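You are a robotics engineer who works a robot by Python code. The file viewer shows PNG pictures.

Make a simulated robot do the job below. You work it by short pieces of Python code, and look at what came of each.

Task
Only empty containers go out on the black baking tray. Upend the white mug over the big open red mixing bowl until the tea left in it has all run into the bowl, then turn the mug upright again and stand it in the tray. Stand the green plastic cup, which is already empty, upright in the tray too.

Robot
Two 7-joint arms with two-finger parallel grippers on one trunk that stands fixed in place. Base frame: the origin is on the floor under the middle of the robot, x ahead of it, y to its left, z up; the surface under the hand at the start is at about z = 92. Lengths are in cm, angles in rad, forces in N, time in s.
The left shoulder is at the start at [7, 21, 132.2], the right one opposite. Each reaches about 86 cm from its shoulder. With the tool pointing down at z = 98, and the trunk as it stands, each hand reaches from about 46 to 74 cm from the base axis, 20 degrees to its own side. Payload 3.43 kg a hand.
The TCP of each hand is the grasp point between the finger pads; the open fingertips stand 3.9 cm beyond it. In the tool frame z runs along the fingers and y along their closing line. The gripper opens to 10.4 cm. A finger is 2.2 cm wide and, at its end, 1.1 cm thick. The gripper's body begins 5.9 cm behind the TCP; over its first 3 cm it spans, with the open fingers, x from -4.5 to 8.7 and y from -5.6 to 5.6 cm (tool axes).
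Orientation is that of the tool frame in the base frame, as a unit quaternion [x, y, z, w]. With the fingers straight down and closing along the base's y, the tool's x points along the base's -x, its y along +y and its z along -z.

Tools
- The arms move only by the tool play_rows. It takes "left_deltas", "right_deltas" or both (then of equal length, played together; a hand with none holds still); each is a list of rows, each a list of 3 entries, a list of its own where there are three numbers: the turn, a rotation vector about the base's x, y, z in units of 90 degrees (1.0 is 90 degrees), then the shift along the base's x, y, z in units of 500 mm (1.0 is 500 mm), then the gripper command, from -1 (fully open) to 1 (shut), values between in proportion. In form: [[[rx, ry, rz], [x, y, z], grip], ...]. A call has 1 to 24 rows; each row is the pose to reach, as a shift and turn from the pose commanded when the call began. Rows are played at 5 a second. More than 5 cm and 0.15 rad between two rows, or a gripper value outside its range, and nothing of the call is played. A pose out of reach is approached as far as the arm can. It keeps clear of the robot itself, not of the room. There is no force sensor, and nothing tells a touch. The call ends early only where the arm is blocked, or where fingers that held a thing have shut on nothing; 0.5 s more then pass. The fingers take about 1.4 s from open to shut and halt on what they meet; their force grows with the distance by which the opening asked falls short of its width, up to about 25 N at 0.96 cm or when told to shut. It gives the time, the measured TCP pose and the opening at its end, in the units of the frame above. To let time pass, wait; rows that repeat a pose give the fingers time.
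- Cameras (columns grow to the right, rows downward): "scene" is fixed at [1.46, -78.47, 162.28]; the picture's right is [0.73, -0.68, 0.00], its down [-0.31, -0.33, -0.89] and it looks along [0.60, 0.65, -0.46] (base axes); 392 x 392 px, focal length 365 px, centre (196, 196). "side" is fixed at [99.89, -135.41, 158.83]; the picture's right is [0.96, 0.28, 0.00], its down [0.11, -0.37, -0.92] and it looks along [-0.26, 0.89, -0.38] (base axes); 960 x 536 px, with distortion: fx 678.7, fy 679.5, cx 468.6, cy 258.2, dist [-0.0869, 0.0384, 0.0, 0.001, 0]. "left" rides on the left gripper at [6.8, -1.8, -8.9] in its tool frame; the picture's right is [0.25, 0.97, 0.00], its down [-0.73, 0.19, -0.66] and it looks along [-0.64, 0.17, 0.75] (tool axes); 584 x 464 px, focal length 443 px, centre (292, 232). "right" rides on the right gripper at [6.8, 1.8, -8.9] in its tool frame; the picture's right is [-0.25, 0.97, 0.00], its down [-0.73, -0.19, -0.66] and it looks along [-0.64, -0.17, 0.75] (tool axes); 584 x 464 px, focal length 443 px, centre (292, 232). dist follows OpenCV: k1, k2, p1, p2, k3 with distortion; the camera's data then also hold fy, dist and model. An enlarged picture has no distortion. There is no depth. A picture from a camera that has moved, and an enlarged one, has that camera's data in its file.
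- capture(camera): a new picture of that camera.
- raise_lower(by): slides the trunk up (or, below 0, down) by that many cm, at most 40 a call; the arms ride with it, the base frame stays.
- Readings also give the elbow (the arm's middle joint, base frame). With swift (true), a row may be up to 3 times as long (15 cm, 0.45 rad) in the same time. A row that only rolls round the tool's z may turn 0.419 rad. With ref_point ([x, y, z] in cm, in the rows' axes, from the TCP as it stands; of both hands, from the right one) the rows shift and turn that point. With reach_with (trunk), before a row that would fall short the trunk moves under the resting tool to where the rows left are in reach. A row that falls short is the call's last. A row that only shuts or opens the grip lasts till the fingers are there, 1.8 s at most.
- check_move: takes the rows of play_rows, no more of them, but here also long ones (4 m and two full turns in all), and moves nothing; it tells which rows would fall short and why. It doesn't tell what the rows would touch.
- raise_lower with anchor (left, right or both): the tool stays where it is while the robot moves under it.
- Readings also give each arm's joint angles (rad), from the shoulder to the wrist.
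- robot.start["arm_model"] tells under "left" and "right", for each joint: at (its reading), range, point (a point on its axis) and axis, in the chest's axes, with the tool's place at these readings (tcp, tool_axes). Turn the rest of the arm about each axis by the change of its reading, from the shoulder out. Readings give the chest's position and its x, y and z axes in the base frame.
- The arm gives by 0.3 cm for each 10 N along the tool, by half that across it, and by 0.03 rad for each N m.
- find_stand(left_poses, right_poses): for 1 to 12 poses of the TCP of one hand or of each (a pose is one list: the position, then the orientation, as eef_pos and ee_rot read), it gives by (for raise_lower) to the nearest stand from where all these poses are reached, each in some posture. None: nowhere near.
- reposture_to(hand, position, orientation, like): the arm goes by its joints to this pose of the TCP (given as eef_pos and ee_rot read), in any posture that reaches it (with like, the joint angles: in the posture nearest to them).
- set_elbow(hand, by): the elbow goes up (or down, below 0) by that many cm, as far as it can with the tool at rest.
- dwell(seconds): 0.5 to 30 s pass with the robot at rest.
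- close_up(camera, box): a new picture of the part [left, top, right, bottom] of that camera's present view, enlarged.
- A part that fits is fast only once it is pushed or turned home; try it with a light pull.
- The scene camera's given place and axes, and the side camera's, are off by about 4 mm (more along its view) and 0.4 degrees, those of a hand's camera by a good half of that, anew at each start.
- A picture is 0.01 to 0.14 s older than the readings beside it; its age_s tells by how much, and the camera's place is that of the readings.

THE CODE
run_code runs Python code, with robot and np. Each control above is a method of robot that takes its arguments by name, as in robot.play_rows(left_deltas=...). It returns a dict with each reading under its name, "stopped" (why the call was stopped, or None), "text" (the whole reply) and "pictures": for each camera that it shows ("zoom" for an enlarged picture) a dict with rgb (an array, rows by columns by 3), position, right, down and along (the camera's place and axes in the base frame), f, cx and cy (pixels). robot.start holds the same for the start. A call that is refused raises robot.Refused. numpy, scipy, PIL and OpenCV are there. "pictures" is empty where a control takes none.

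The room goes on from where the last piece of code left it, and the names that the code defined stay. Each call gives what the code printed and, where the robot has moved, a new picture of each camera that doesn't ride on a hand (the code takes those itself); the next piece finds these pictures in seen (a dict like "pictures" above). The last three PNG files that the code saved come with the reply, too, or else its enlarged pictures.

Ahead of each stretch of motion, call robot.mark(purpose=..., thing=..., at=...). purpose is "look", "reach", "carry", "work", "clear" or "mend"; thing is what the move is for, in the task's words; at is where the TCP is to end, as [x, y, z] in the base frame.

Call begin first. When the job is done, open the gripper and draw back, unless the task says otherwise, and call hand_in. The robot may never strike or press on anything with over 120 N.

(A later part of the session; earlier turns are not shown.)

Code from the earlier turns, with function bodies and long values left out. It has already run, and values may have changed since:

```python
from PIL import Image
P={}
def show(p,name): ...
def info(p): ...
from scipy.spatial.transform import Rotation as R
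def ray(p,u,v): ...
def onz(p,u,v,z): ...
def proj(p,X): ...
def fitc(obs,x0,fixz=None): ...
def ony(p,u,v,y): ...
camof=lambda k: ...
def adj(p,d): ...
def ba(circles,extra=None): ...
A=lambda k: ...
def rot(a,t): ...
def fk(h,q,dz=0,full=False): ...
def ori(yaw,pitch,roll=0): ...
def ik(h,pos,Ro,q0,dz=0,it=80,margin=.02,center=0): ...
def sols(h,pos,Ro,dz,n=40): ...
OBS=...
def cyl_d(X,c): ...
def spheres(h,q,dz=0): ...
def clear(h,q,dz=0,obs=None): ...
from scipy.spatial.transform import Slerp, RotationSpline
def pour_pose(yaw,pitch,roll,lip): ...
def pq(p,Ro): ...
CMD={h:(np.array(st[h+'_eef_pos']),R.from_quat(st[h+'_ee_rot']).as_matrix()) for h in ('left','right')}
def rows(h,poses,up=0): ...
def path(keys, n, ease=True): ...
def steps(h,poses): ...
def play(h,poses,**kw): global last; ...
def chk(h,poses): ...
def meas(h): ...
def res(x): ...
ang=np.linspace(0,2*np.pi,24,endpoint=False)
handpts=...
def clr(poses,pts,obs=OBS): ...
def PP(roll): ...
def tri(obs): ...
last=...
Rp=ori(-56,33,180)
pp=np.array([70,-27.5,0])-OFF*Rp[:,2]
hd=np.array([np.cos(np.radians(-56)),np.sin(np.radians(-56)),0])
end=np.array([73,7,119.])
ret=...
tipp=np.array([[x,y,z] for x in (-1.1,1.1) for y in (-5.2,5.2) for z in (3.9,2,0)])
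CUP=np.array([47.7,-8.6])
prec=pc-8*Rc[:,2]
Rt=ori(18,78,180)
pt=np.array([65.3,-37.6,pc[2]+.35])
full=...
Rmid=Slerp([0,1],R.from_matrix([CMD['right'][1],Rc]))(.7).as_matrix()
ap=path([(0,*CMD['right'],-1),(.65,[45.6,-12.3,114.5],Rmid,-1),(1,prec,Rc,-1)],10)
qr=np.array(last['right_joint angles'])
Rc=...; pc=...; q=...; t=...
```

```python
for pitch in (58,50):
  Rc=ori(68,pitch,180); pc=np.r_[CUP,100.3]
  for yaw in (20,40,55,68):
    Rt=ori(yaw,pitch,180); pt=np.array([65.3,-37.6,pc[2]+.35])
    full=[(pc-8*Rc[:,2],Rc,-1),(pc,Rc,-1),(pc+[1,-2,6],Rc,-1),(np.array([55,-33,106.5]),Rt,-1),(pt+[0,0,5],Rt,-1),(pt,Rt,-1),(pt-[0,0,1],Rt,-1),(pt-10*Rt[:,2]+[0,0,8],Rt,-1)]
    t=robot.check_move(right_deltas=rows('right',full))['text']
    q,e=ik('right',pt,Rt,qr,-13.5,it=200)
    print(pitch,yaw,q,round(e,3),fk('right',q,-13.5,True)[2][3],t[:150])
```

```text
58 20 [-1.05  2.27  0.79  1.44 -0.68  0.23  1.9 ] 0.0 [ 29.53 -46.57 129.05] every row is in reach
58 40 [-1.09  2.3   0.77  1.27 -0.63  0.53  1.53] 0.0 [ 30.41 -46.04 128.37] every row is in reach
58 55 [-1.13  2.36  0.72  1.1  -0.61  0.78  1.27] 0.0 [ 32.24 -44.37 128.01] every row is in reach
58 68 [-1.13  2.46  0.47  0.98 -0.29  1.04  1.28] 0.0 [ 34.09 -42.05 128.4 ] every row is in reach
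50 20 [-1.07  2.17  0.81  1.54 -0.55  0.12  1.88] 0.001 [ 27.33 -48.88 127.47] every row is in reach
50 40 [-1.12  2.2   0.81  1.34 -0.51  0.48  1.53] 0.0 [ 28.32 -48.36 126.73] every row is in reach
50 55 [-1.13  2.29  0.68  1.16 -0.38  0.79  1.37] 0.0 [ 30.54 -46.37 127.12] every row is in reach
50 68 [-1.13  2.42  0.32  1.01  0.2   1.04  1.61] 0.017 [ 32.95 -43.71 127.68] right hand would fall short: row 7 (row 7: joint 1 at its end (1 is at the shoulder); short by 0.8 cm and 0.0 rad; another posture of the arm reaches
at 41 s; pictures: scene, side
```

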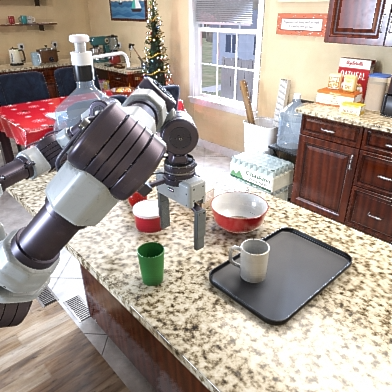

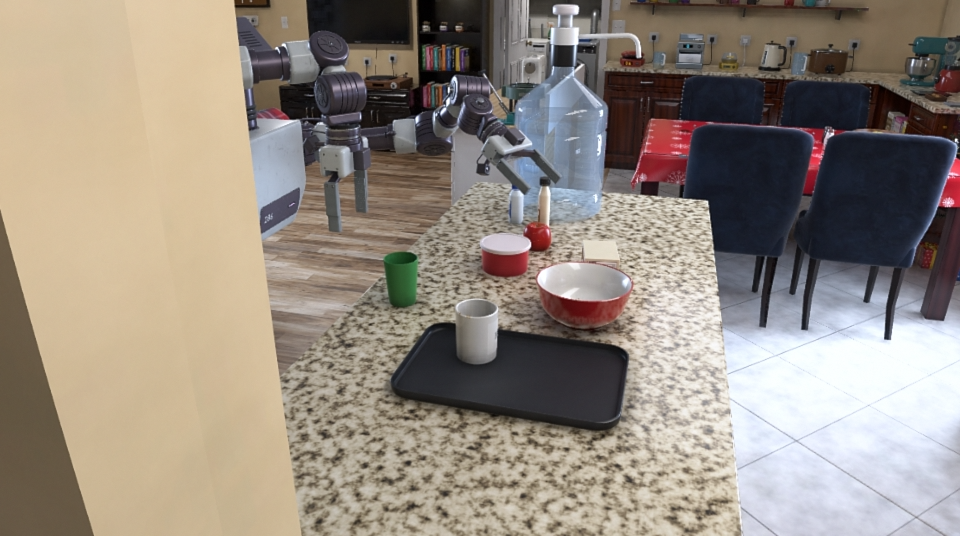

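```python
o1,d1=ray(P['l2'],205,200); o2,d2=ray(P['side'],258,200)
s=np.linalg.solve(np.c_[d1[:2],-d2[:2]],(o2-o1)[:2]); print('wall corner',(o1+s[0]*d1)[:2])
Rc=ori(68,55,180); pc=np.r_[CUP,100.0]-1.0*Rc[:,2]
prec=pc-7.5*Rc[:,2]
Rmid=Slerp([0,1],R.from_matrix([CMD['right'][1],Rc]))(.65).as_matrix()
ap=path([(0,*CMD['right'],-1),(.65,[45.3,-17.5,112.5],Rmid,-1),(1,prec,Rc,-1)],12)
if chk('right',ap):
    robot.mark(purpose='reach',thing='green plastic cup',at=pc.tolist())
    play('right',ap)
    P['r12']=robot.capture(camera='right')['pictures']['right']; show(P['r12'],'a')
    P['side12']=robot.close_up(camera='side',box=[330,195,470,315])['pictures']['zoom']; show(P['side12'],'b')
    P['scene12']=robot.close_up(camera='scene',box=[105,195,200,290])['pictures']['zoom']; Image.fromarray(P['scene12']['rgb']).resize((784,784),Image.LANCZOS).save('c.png')
```

```text
wall corner [ 66.23 -86.27]
(np.float64(1.94), 0.137) every row is in reach
stopped None
t: 45.0
right_eef_pos: [45.76, -12.97, 107.03]
right_ee_rot: [-0.534, 0.789, 0.168, 0.252]
right_grip_width: 10.42
right_joint angles: [-0.86, 2.265, 1.012, 2.236, -0.681, 0.227, 1.845]
right_elbow: [26.85, -46.28, 133.6]
right joints allow a turn about the tool's z of: [1.047, -4.887]
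trunk travel left (down, up): [-68.2, 25.8]
chest position: [0.56, -0.12, 118.67]
err [-0.11  0.15  0.07] [ 0.16 -0.32  0.11]
at 45 s; pictures: scene, side, a.png, b.png, c.png
```

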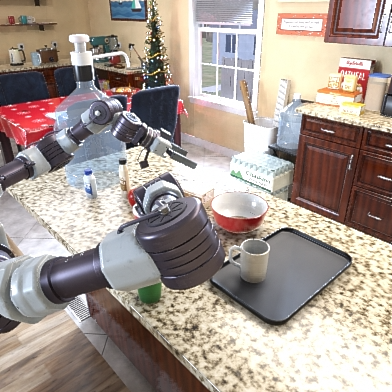

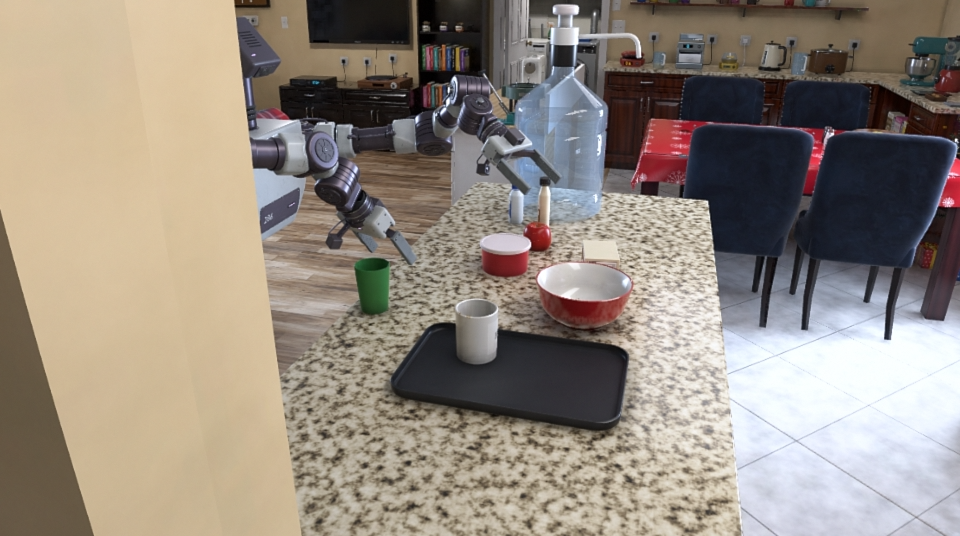

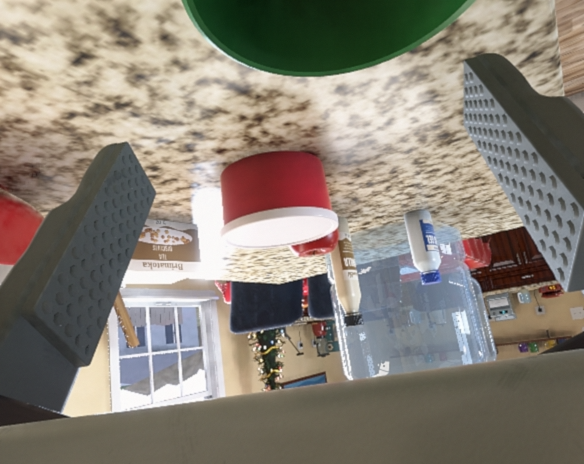

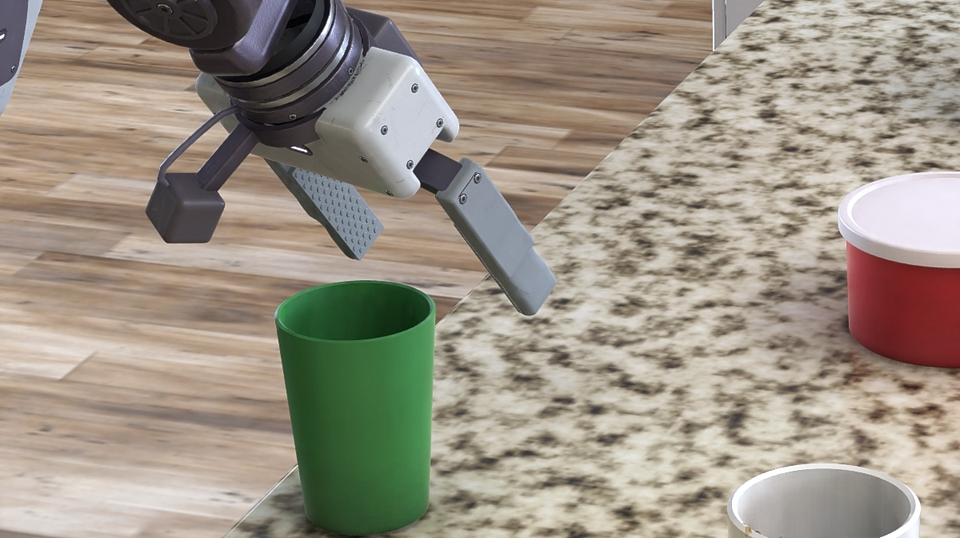

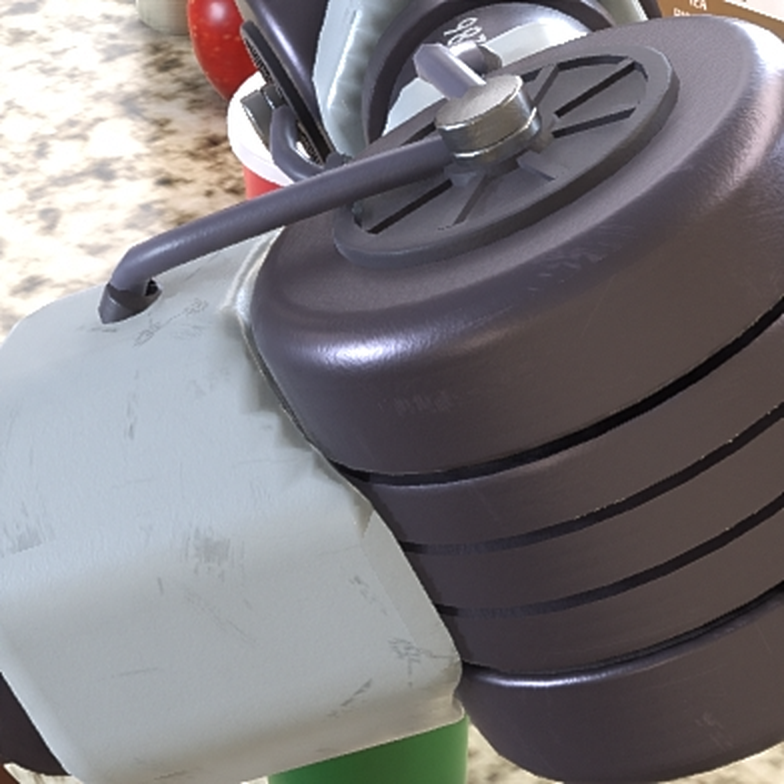

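```python
P['side12a']=A('side12'); P['r12a']=A('r12')
rim=[('side12a',[(275,318),(436,305),(355,280),(355,342),(300,338),(410,330),(300,292),(410,285)])]
rr=[('r12a',[(183,2),(215,47),(260,70),(310,77),(380,64),(430,38),(472,2)])]
print(fitc(rim,[42,-14,102.2,3.8],102.15))
print(fitc(rr,[42,-14,102.2,3.8],102.3))
print(fitc(rim+rr,[42,-14,102.2,3.8]))
P['side13']=robot.close_up(camera='side',box=[320,220,460,340])['pictures']['zoom']; show(P['side13'],'b')
P['r13']=robot.capture(camera='right')['pictures']['right']; show(P['r13'],'a')
P['scene13']=robot.close_up(camera='scene',box=[115,255,185,325])['pictures']['zoom']; show(P['scene13'],'c')
tipp=np.array([[x,y,z] for x in (-1.1,1.1) for y in (-6.3,-5.2,5.2,6.3) for z in (3.9,2,0)])
print(clr(ap,tipp,dict(cup=(47.7,-8.6,3.85,102.4))))
```

```text
(array([ 42.99, -13.51, 102.2 ,   3.81]), np.float64(0.11))
(array([ 42.99, -13.66, 112.55,   3.84]), np.float64(0.03))
(array([ 43.05, -13.56, 102.19,   3.84]), np.float64(0.11))
{'cup': 2.5}
at 45 s; pictures: b.png, a.png, c.png
```

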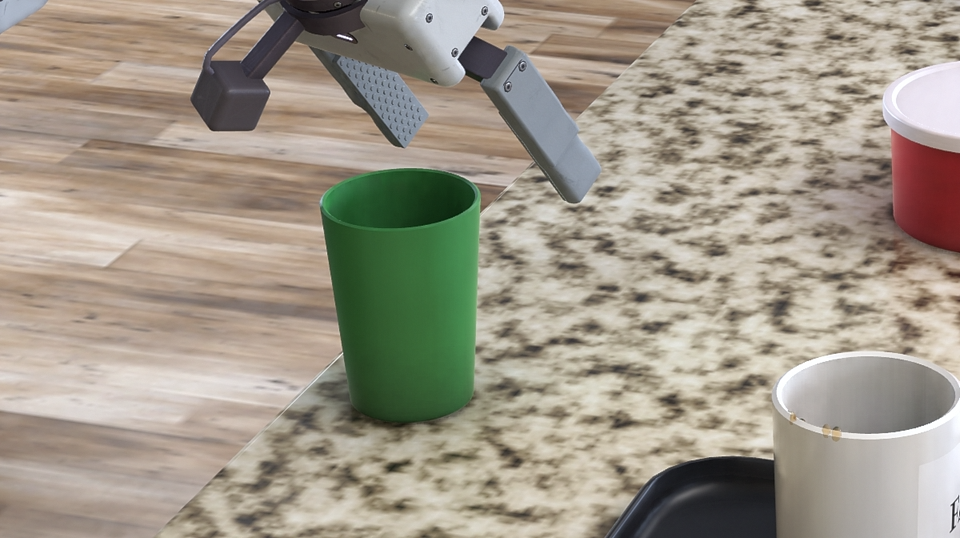

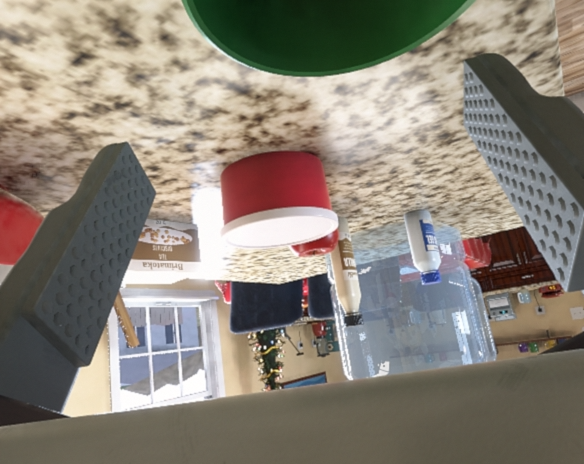

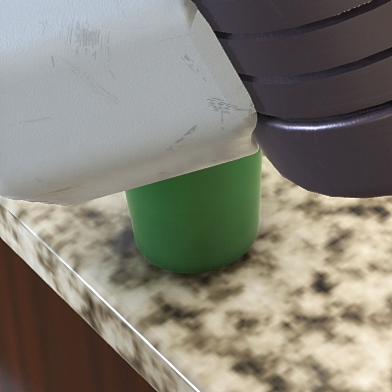

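```python
CUP=np.array([43.05,-13.65])
Rc=ori(68,55,180); pc=np.r_[CUP,100.0]-1.0*Rc[:,2]
prec=pc-7.0*Rc[:,2]
Rt=ori(42,55,180); pt=np.array([65.3,-37.6,100.35])-1.0*Rt[:,2]
full=[(prec,Rc,-1),(pc,Rc,-1),(pc+[1,-2,6],Rc,-1),(np.array([55,-33,106.5]),Rt,-1),(pt+[0,0,5],Rt,-1),(pt,Rt,-1),(pt-10*Rt[:,2]+[0,0,8],Rt,-1)]
t=robot.check_move(right_deltas=rows('right',full))['text']; print(t)
p0=CMD['right'][0]
ap=path([(0,p0,Rc,-1),(.5,[43.0,-14.9,107.2],Rc,-1),(1,prec,Rc,-1)],5)
if t.startswith('every') and chk('right',ap):
    robot.mark(purpose='reach',thing='green plastic cup',at=pc.tolist())
    play('right',ap)
    P['r14']=robot.capture(camera='right')['pictures']['right']; show(P['r14'],'a')
    P['side14']=robot.close_up(camera='side',box=[300,205,440,325])['pictures']['zoom']; show(P['side14'],'b')
```

```text
every row is in reach
(np.float64(1.58), 0.0) every row is in reach
stopped None
t: 46.5
right_eef_pos: [41.13, -17.82, 106.68]
right_ee_rot: [-0.534, 0.789, 0.168, 0.252]
right_grip_width: 10.42
right_joint angles: [-0.75, 2.068, 0.955, 2.377, -0.757, 0.257, 1.791]
right_elbow: [21.03, -51.15, 131.09]
right joints allow a turn about the tool's z of: [1.222, -4.712]
trunk travel left (down, up): [-68.2, 25.8]
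chest position: [0.51, -0.1, 118.67]
err [-0.2   0.08  0.13] [ 0.16 -0.32  0.11]
at 47 s; pictures: scene, side, a.png, b.png
```

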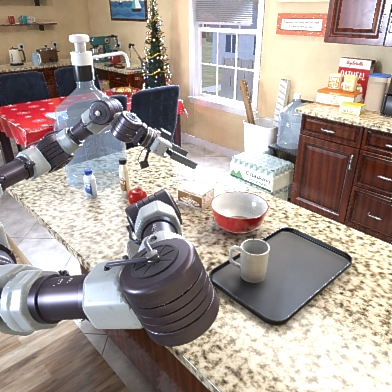

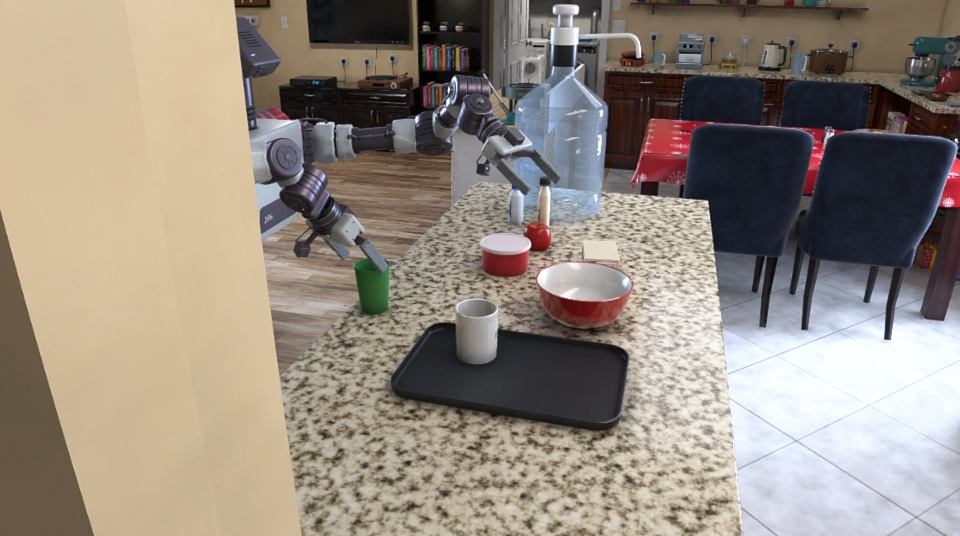

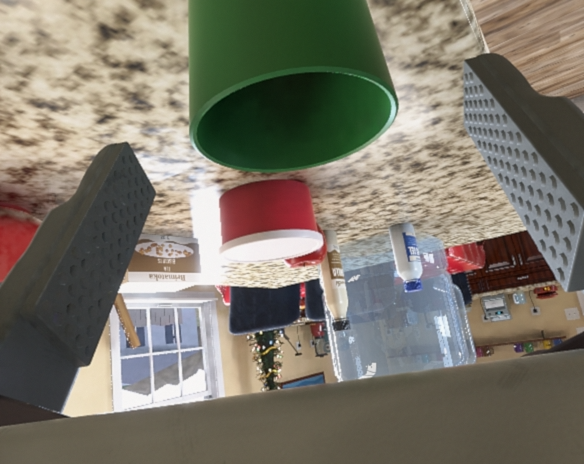

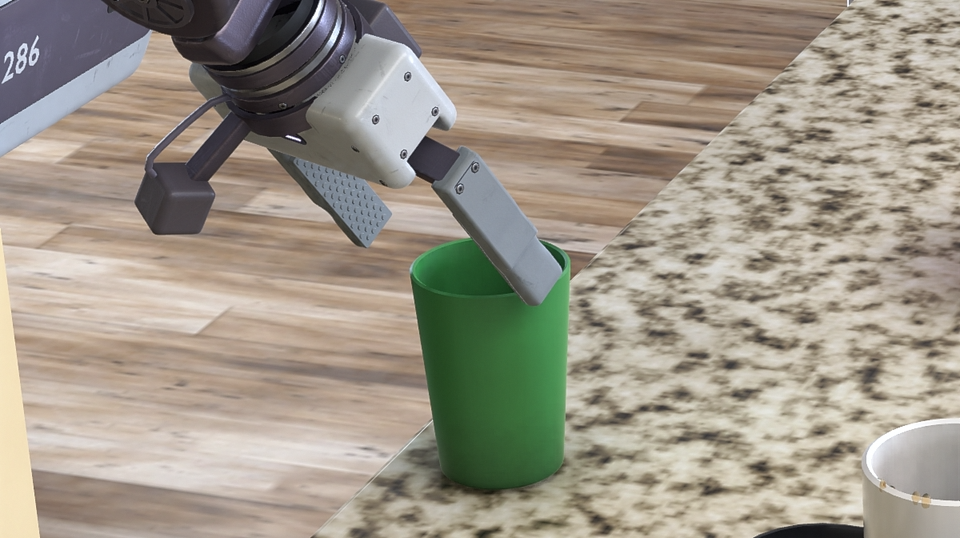

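```python
P['r14a']=A('r14')
f=fitc([('r14a',[(189,137),(398,106),(300,66),(280,172),(220,93),(370,75),(215,163),(360,149)])]+rr,[43,-13.6,102.2,3.8]); print(f)
p,Ro=meas('right'); print('tips',proj(P['r14a'],np.array([p+Ro@[x,s*5.2,3.7] for s in (-1,1) for x in (1.1,-1.1)])))
off=Ro.T@(np.r_[f[0][:2],100]-p); print('cup in tool',off)
if abs(off[1])<.6 and abs(off[0])<.8:
    ap=path([(0,*CMD['right'],-1),(1,pc,Rc,-1)],5)
    if chk('right',ap):
        robot.mark(purpose='reach',thing='green plastic cup',at=pc.tolist())
        play('right',ap)
        P['r15']=robot.capture(camera='right')['pictures']['right']; show(P['r15'],'a')
        P['side15']=robot.close_up(camera='side',box=[300,205,440,325])['pictures']['zoom']; show(P['side15'],'b')
```

```text
(array([ 43.  , -13.67, 102.32,   3.82]), np.float64(0.06))
tips [[120.5  141.83]
 [152.35 196.47]
 [462.35  56.6 ]
 [462.97 127.03]]
cup in tool [ 0.14 -0.16  8.08]
(np.float64(1.74), 0.0) every row is in reach
stopped None
t: 48.0
right_eef_pos: [42.57, -14.13, 100.92]
right_ee_rot: [-0.534, 0.789, 0.168, 0.252]
right_grip_width: 10.42
right_joint angles: [-0.913, 2.225, 0.843, 2.361, -0.567, 0.031, 1.766]
right_elbow: [26.86, -47.57, 131.47]
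right joints allow a turn about the tool's z of: [1.222, -4.712]
trunk travel left (down, up): [-68.2, 25.8]
chest position: [0.54, -0.08, 118.68]
err [-0.27  0.05  0.1 ] [ 0.16 -0.32  0.11]
at 48 s; pictures: scene, side, a.png, b.png
```

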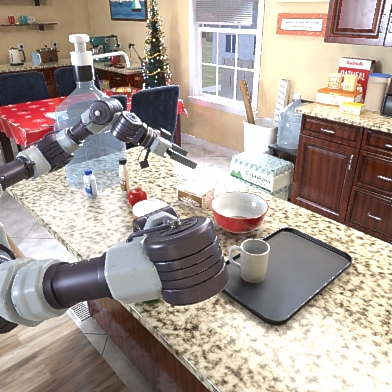

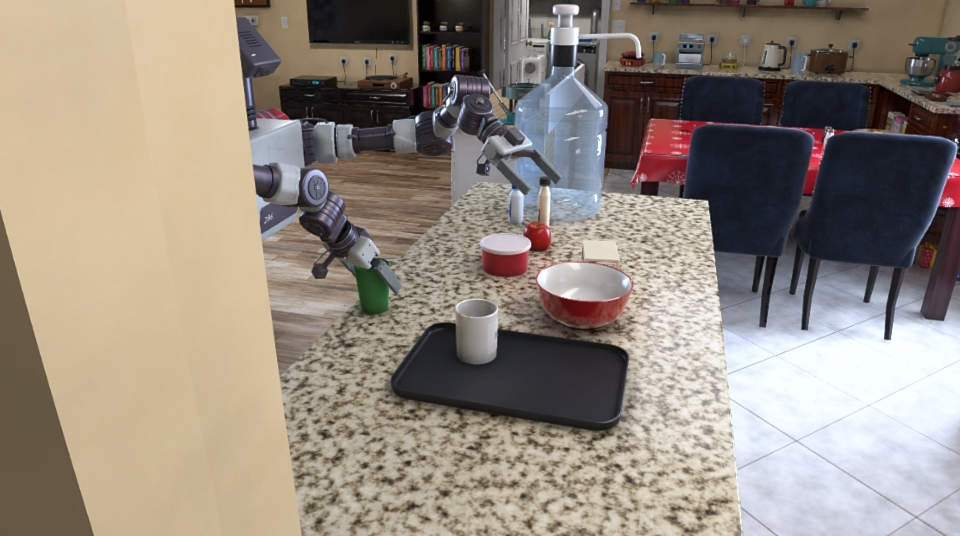

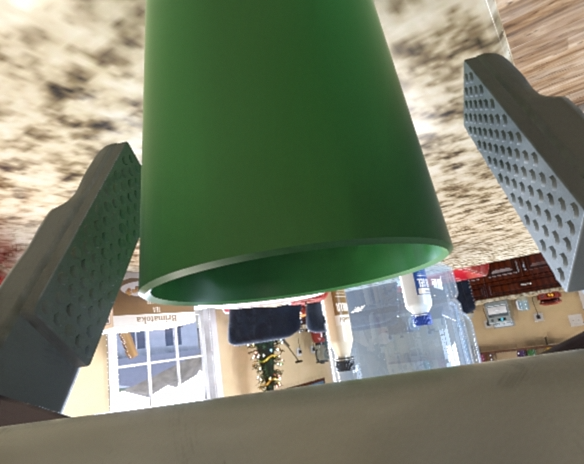

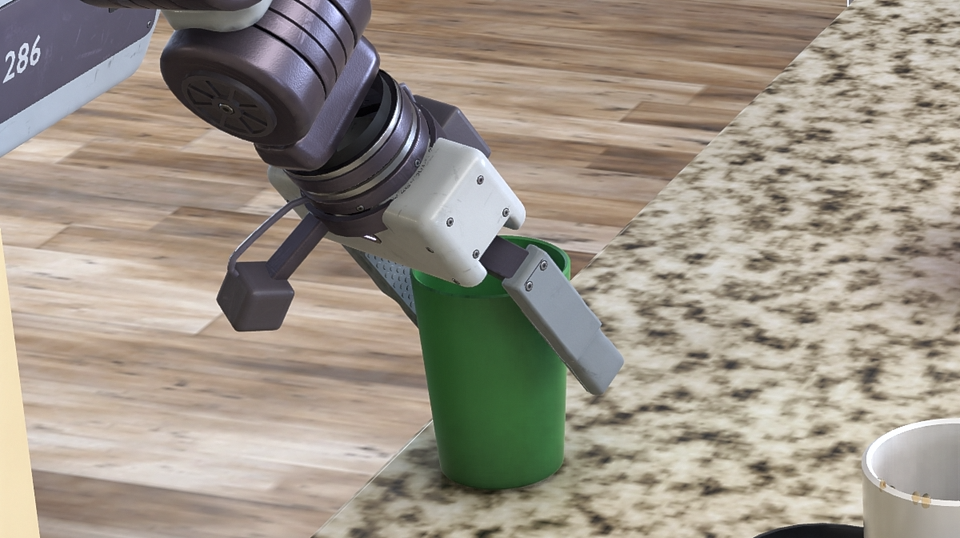

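```python
GC=1-2*6.9/10.4
robot.mark(purpose='reach',thing='green plastic cup',at=pc.tolist())
play('right',[(pc,Rc,GC)])
P['r16']=robot.capture(camera='right')['pictures']['right']; show(P['r16'],'a')
P['side16']=robot.close_up(camera='side',box=[300,205,440,325])['pictures']['zoom']; show(P['side16'],'b')
```

```text
stopped None
t: 49.0
right_eef_pos: [42.59, -14.16, 100.95]
right_ee_rot: [-0.534, 0.79, 0.169, 0.251]
right_grip_width: 7.44
right_joint angles: [-0.913, 2.225, 0.843, 2.36, -0.567, 0.035, 1.766]
right_elbow: [26.68, -48.05, 131.32]
right joints allow a turn about the tool's z of: [1.222, -4.712]
trunk travel left (down, up): [-68.2, 25.8]
chest position: [0.54, -0.08, 118.68]
err [-0.25  0.02  0.13] [ 0.17 -0.13  0.09]
at 49 s; pictures: scene, side, a.png, b.png
```

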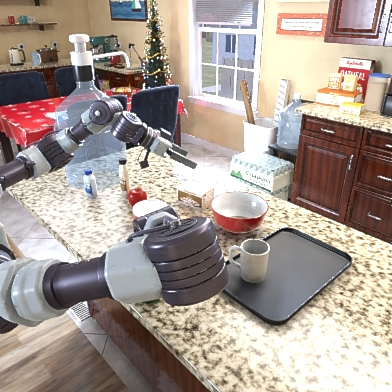

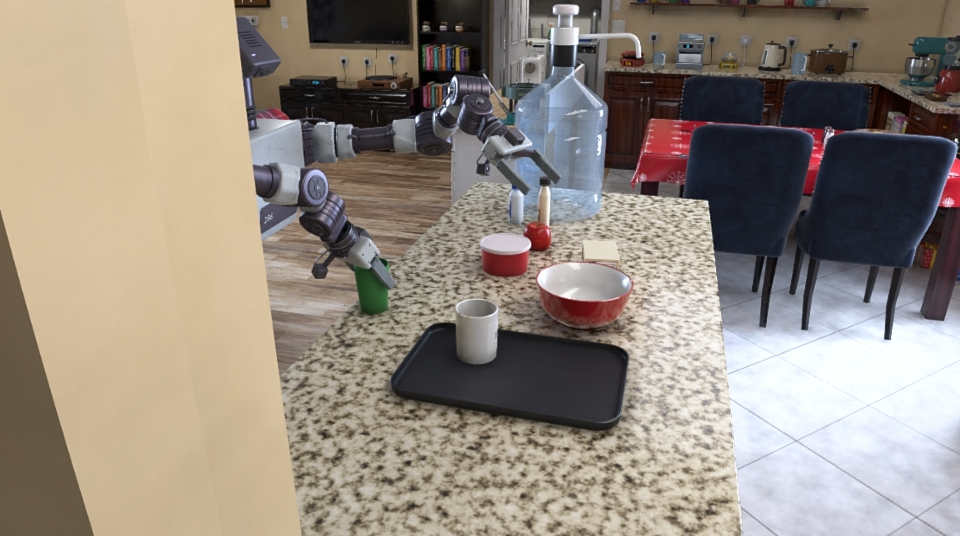

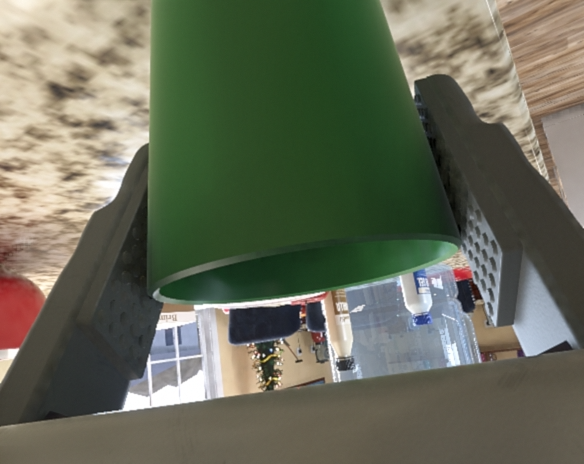

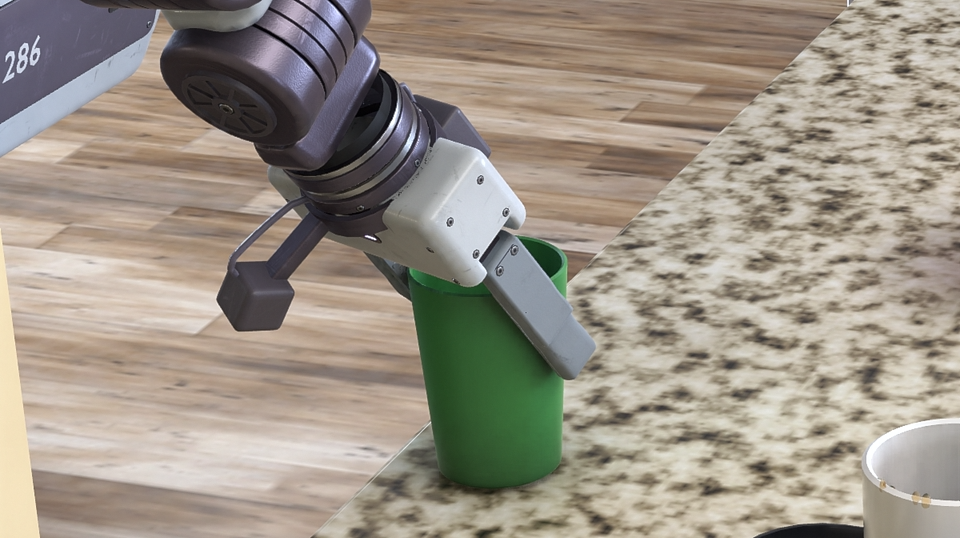

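```python
pt=np.array([65.5,-37.7,100.35])-1.0*Rt[:,2]
go=path([(0,pc,Rc,GC),(.22,pc+[1.2,-1.5,5],ori(66,55,180),GC),(.55,[54,-30,107.3],ori(52,55,180),GC),(.82,pt+[-1.5,.4,5.2],ori(43,55,180),GC),(1,pt+[0,0,2],Rt,GC)],16)
cupp=np.array([Rc.T@(np.r_[CUP+r_*np.array([np.cos(a),np.sin(a)]),z]-pc) for r_,z in ((3,91.8),(3.4,97),(3.85,102.3)) for a in ang])
print(clr(go+[(pt,Rt,0)],cupp)['mug'],clr(go+[(pt,Rt,0)],tipp)['mug'],clr(go+[(pt,Rt,0)],handpts)['mug'])
if chk('right',go):
    robot.mark(purpose='carry',thing='green plastic cup',at=pt.tolist())
    play('right',go)
    P['r17']=robot.capture(camera='right')['pictures']['right']; show(P['r17'],'a')
    P['side17']=robot.close_up(camera='side',box=[350,270,540,410])['pictures']['zoom']; show(P['side17'],'b')
```

```text
3.4 3.6 3.6
(np.float64(4.97), 0.058) every row is in reach
stopped None
t: 53.3
right_eef_pos: [64.91, -37.91, 103.25]
right_ee_rot: [-0.343, 0.889, 0.107, 0.283]
right_grip_width: 7.44
right_joint angles: [-1.004, 2.258, 0.73, 1.321, -0.597, 0.56, 1.524]
right_elbow: [28.38, -47.07, 129.97]
right joints allow a turn about the tool's z of: [1.571, -5.061]
trunk travel left (down, up): [-68.2, 25.8]
chest position: [0.54, -0.19, 118.76]
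err [-0.16  0.17  0.08] [-0.01 -0.32  0.13]
at 53 s; pictures: scene, side, a.png, b.png
```

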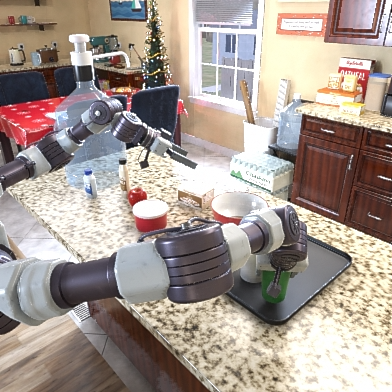

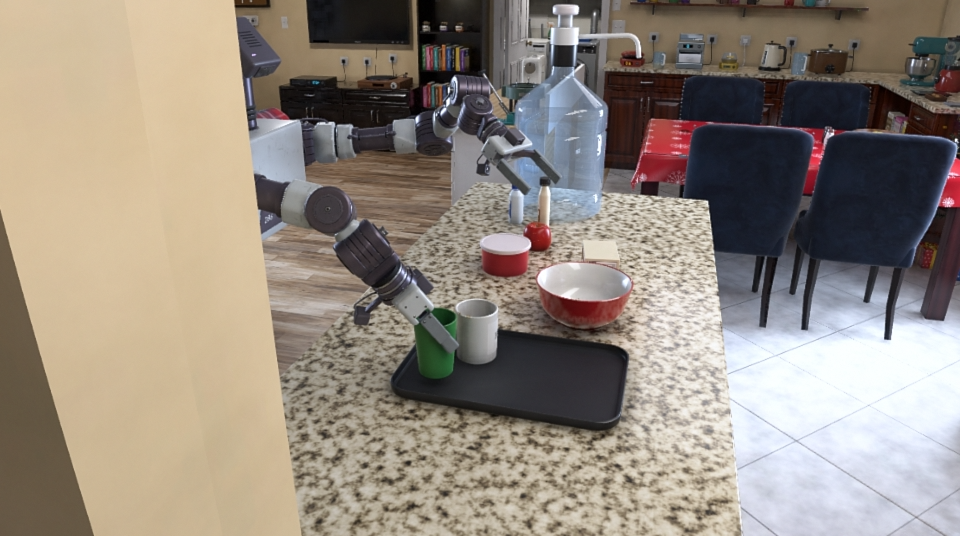

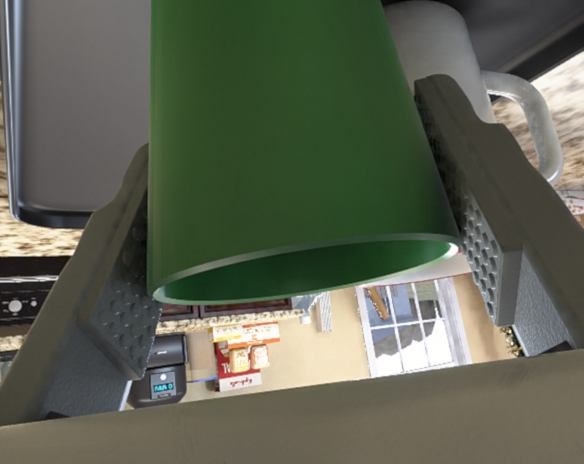

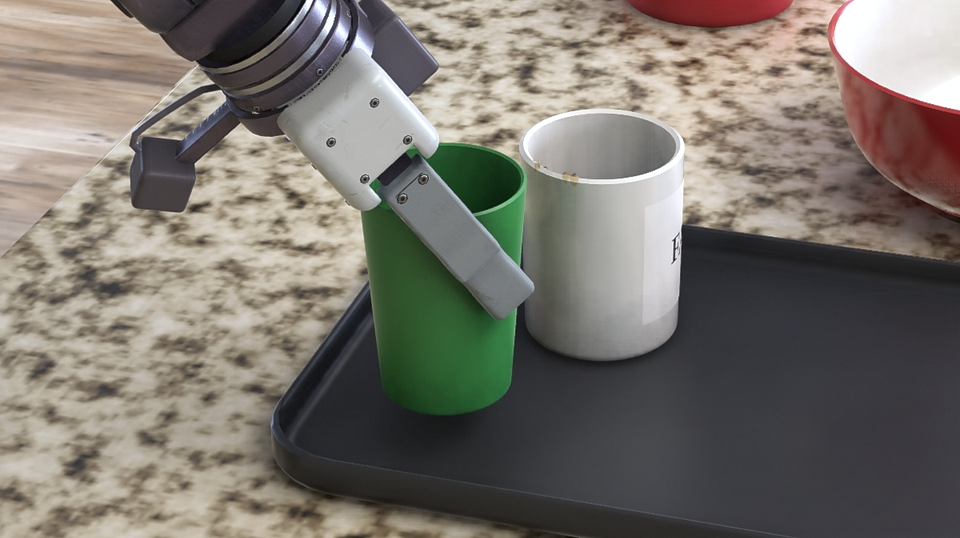

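```python
pt=pt-[0,0,.05]
dn=[(pt+[0,0,z],Rt,GC) for z in (1.2,.45,0)]
robot.mark(purpose='carry',thing='green plastic cup',at=pt.tolist())
play('right',dn)
P['r18']=robot.capture(camera='right')['pictures']['right']; show(P['r18'],'a')
P['side18']=robot.close_up(camera='side',box=[350,270,540,410])['pictures']['zoom']; show(P['side18'],'b')
```

```text
stopped None
t: 54.3
right_eef_pos: [64.88, -38.11, 101.14]
right_ee_rot: [-0.342, 0.89, 0.105, 0.283]
right_grip_width: 7.44
right_joint angles: [-1.049, 2.248, 0.731, 1.326, -0.559, 0.534, 1.52]
right_elbow: [28.9, -47.25, 128.65]
right joints allow a turn about the tool's z of: [1.571, -5.061]
trunk travel left (down, up): [-68.2, 25.8]
chest position: [0.49, -0.12, 118.77]
err [-0.19 -0.03  0.02] [-0.2  -0.35 -0.08]
at 54 s; pictures: scene, side, a.png, b.png
```

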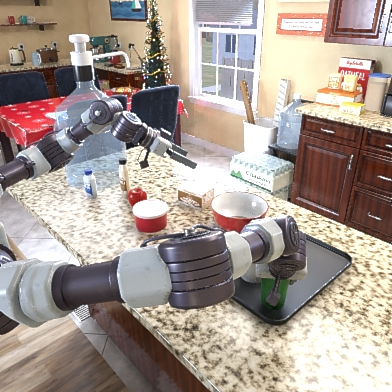

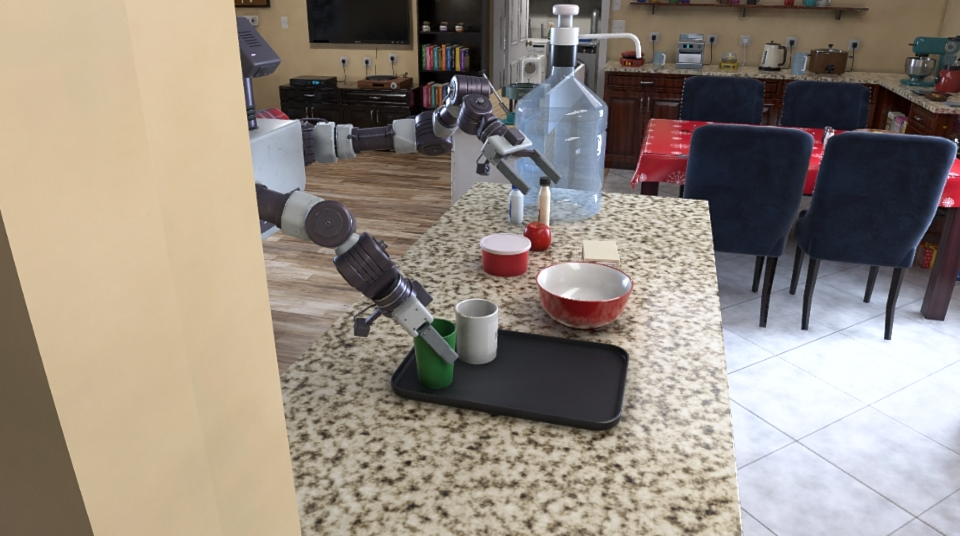

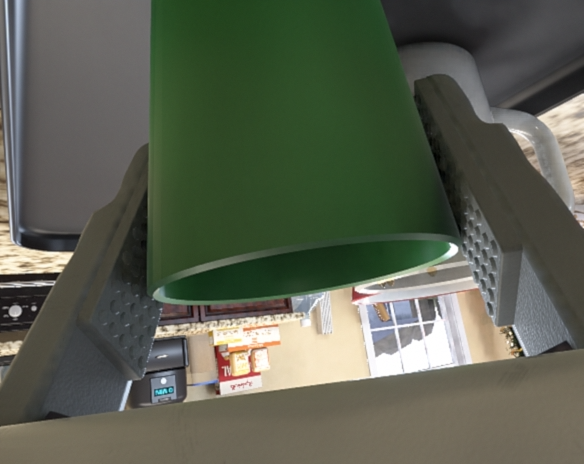

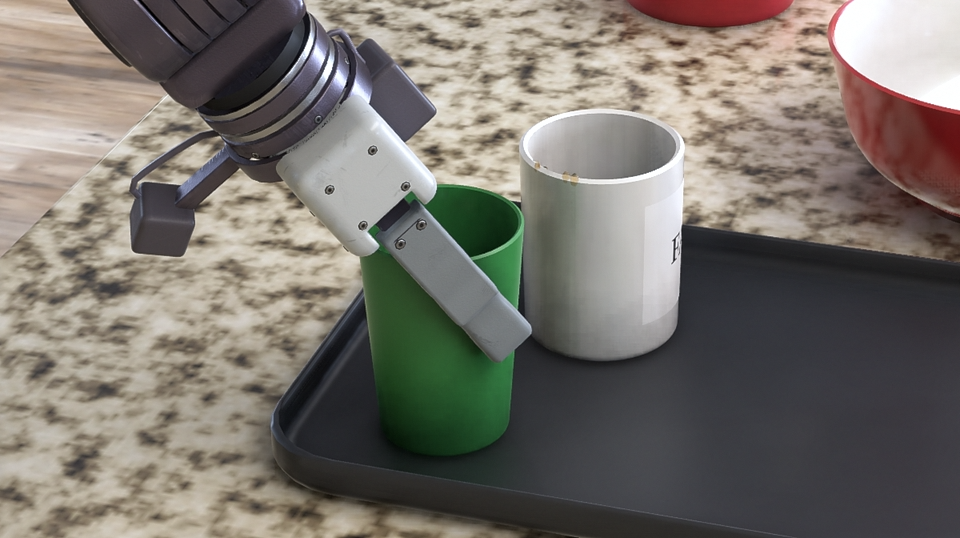

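```python
end=pt-14*Rt[:,2]+[0,0,6]
ret=[(pt,Rt,-1)]+path([(0,pt,Rt,-1),(.45,pt-7*Rt[:,2]+[0,0,1],Rt,-1),(1,end,Rt,-1)],8)
if chk('right',ret):
    robot.mark(purpose='clear',thing='green plastic cup',at=end.tolist())
    play('right',ret)
    P['r19']=robot.capture(camera='right')['pictures']['right']; show(P['r19'],'a')
    P['side19']=robot.close_up(camera='side',box=[380,230,660,440])['pictures']['zoom']; show(P['side19'],'b')
```

```text
(np.float64(3.04), 0.0) every row is in reach
stopped None
t: 57.2
right_eef_pos: [58.7, -43.42, 118.72]
right_ee_rot: [-0.342, 0.89, 0.105, 0.283]
right_grip_width: 10.37
right_joint angles: [-0.572, 2.25, 0.564, 1.267, -0.894, 0.834, 1.384]
right_elbow: [21.94, -47.79, 136.83]
right joints allow a turn about the tool's z of: [1.92, -5.236]
trunk travel left (down, up): [-68.2, 25.8]
chest position: [0.48, -0.12, 118.76]
err [-0.41  0.04  0.13] [-0.2  -0.35 -0.08]
at 57 s; pictures: scene, side, a.png, b.png
```

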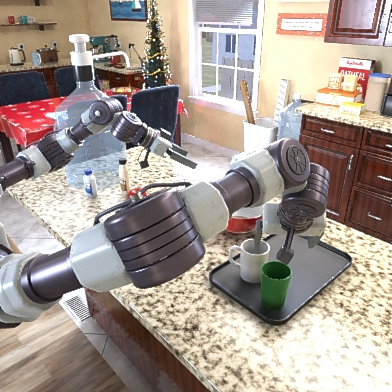

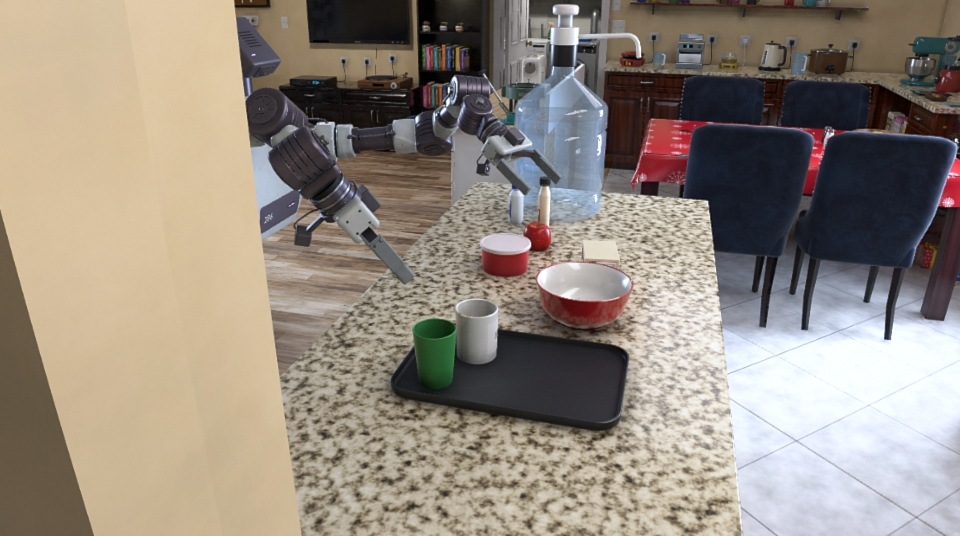

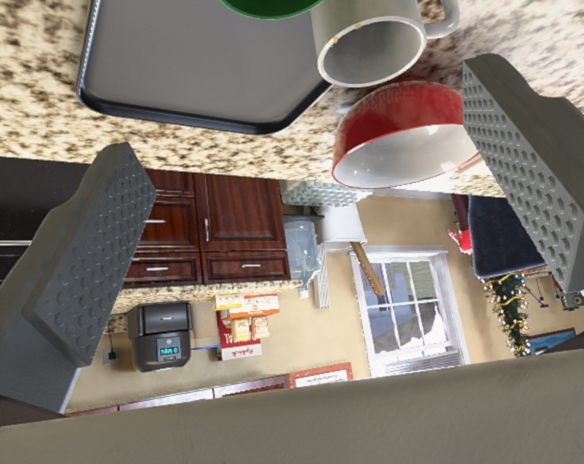

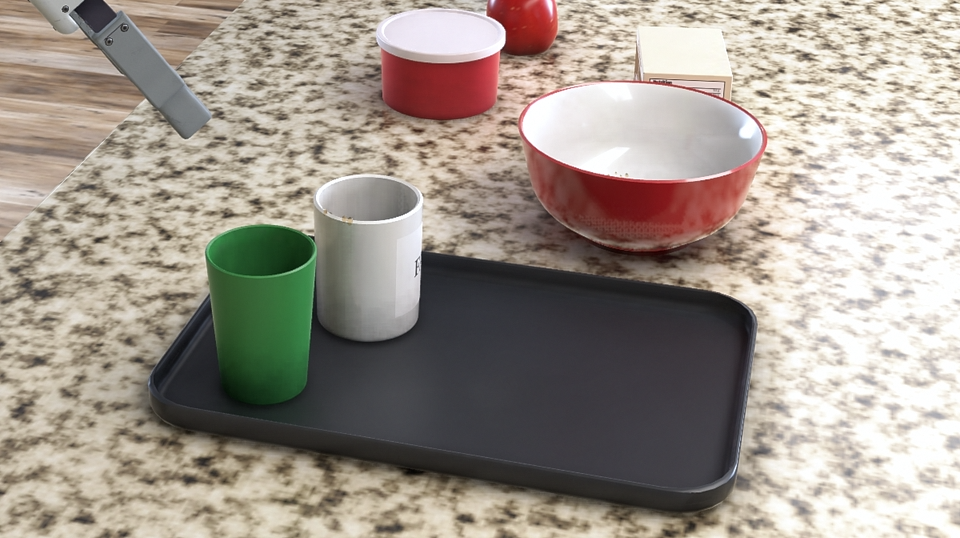

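Request:
hand_in()

```text
Handed in.
```

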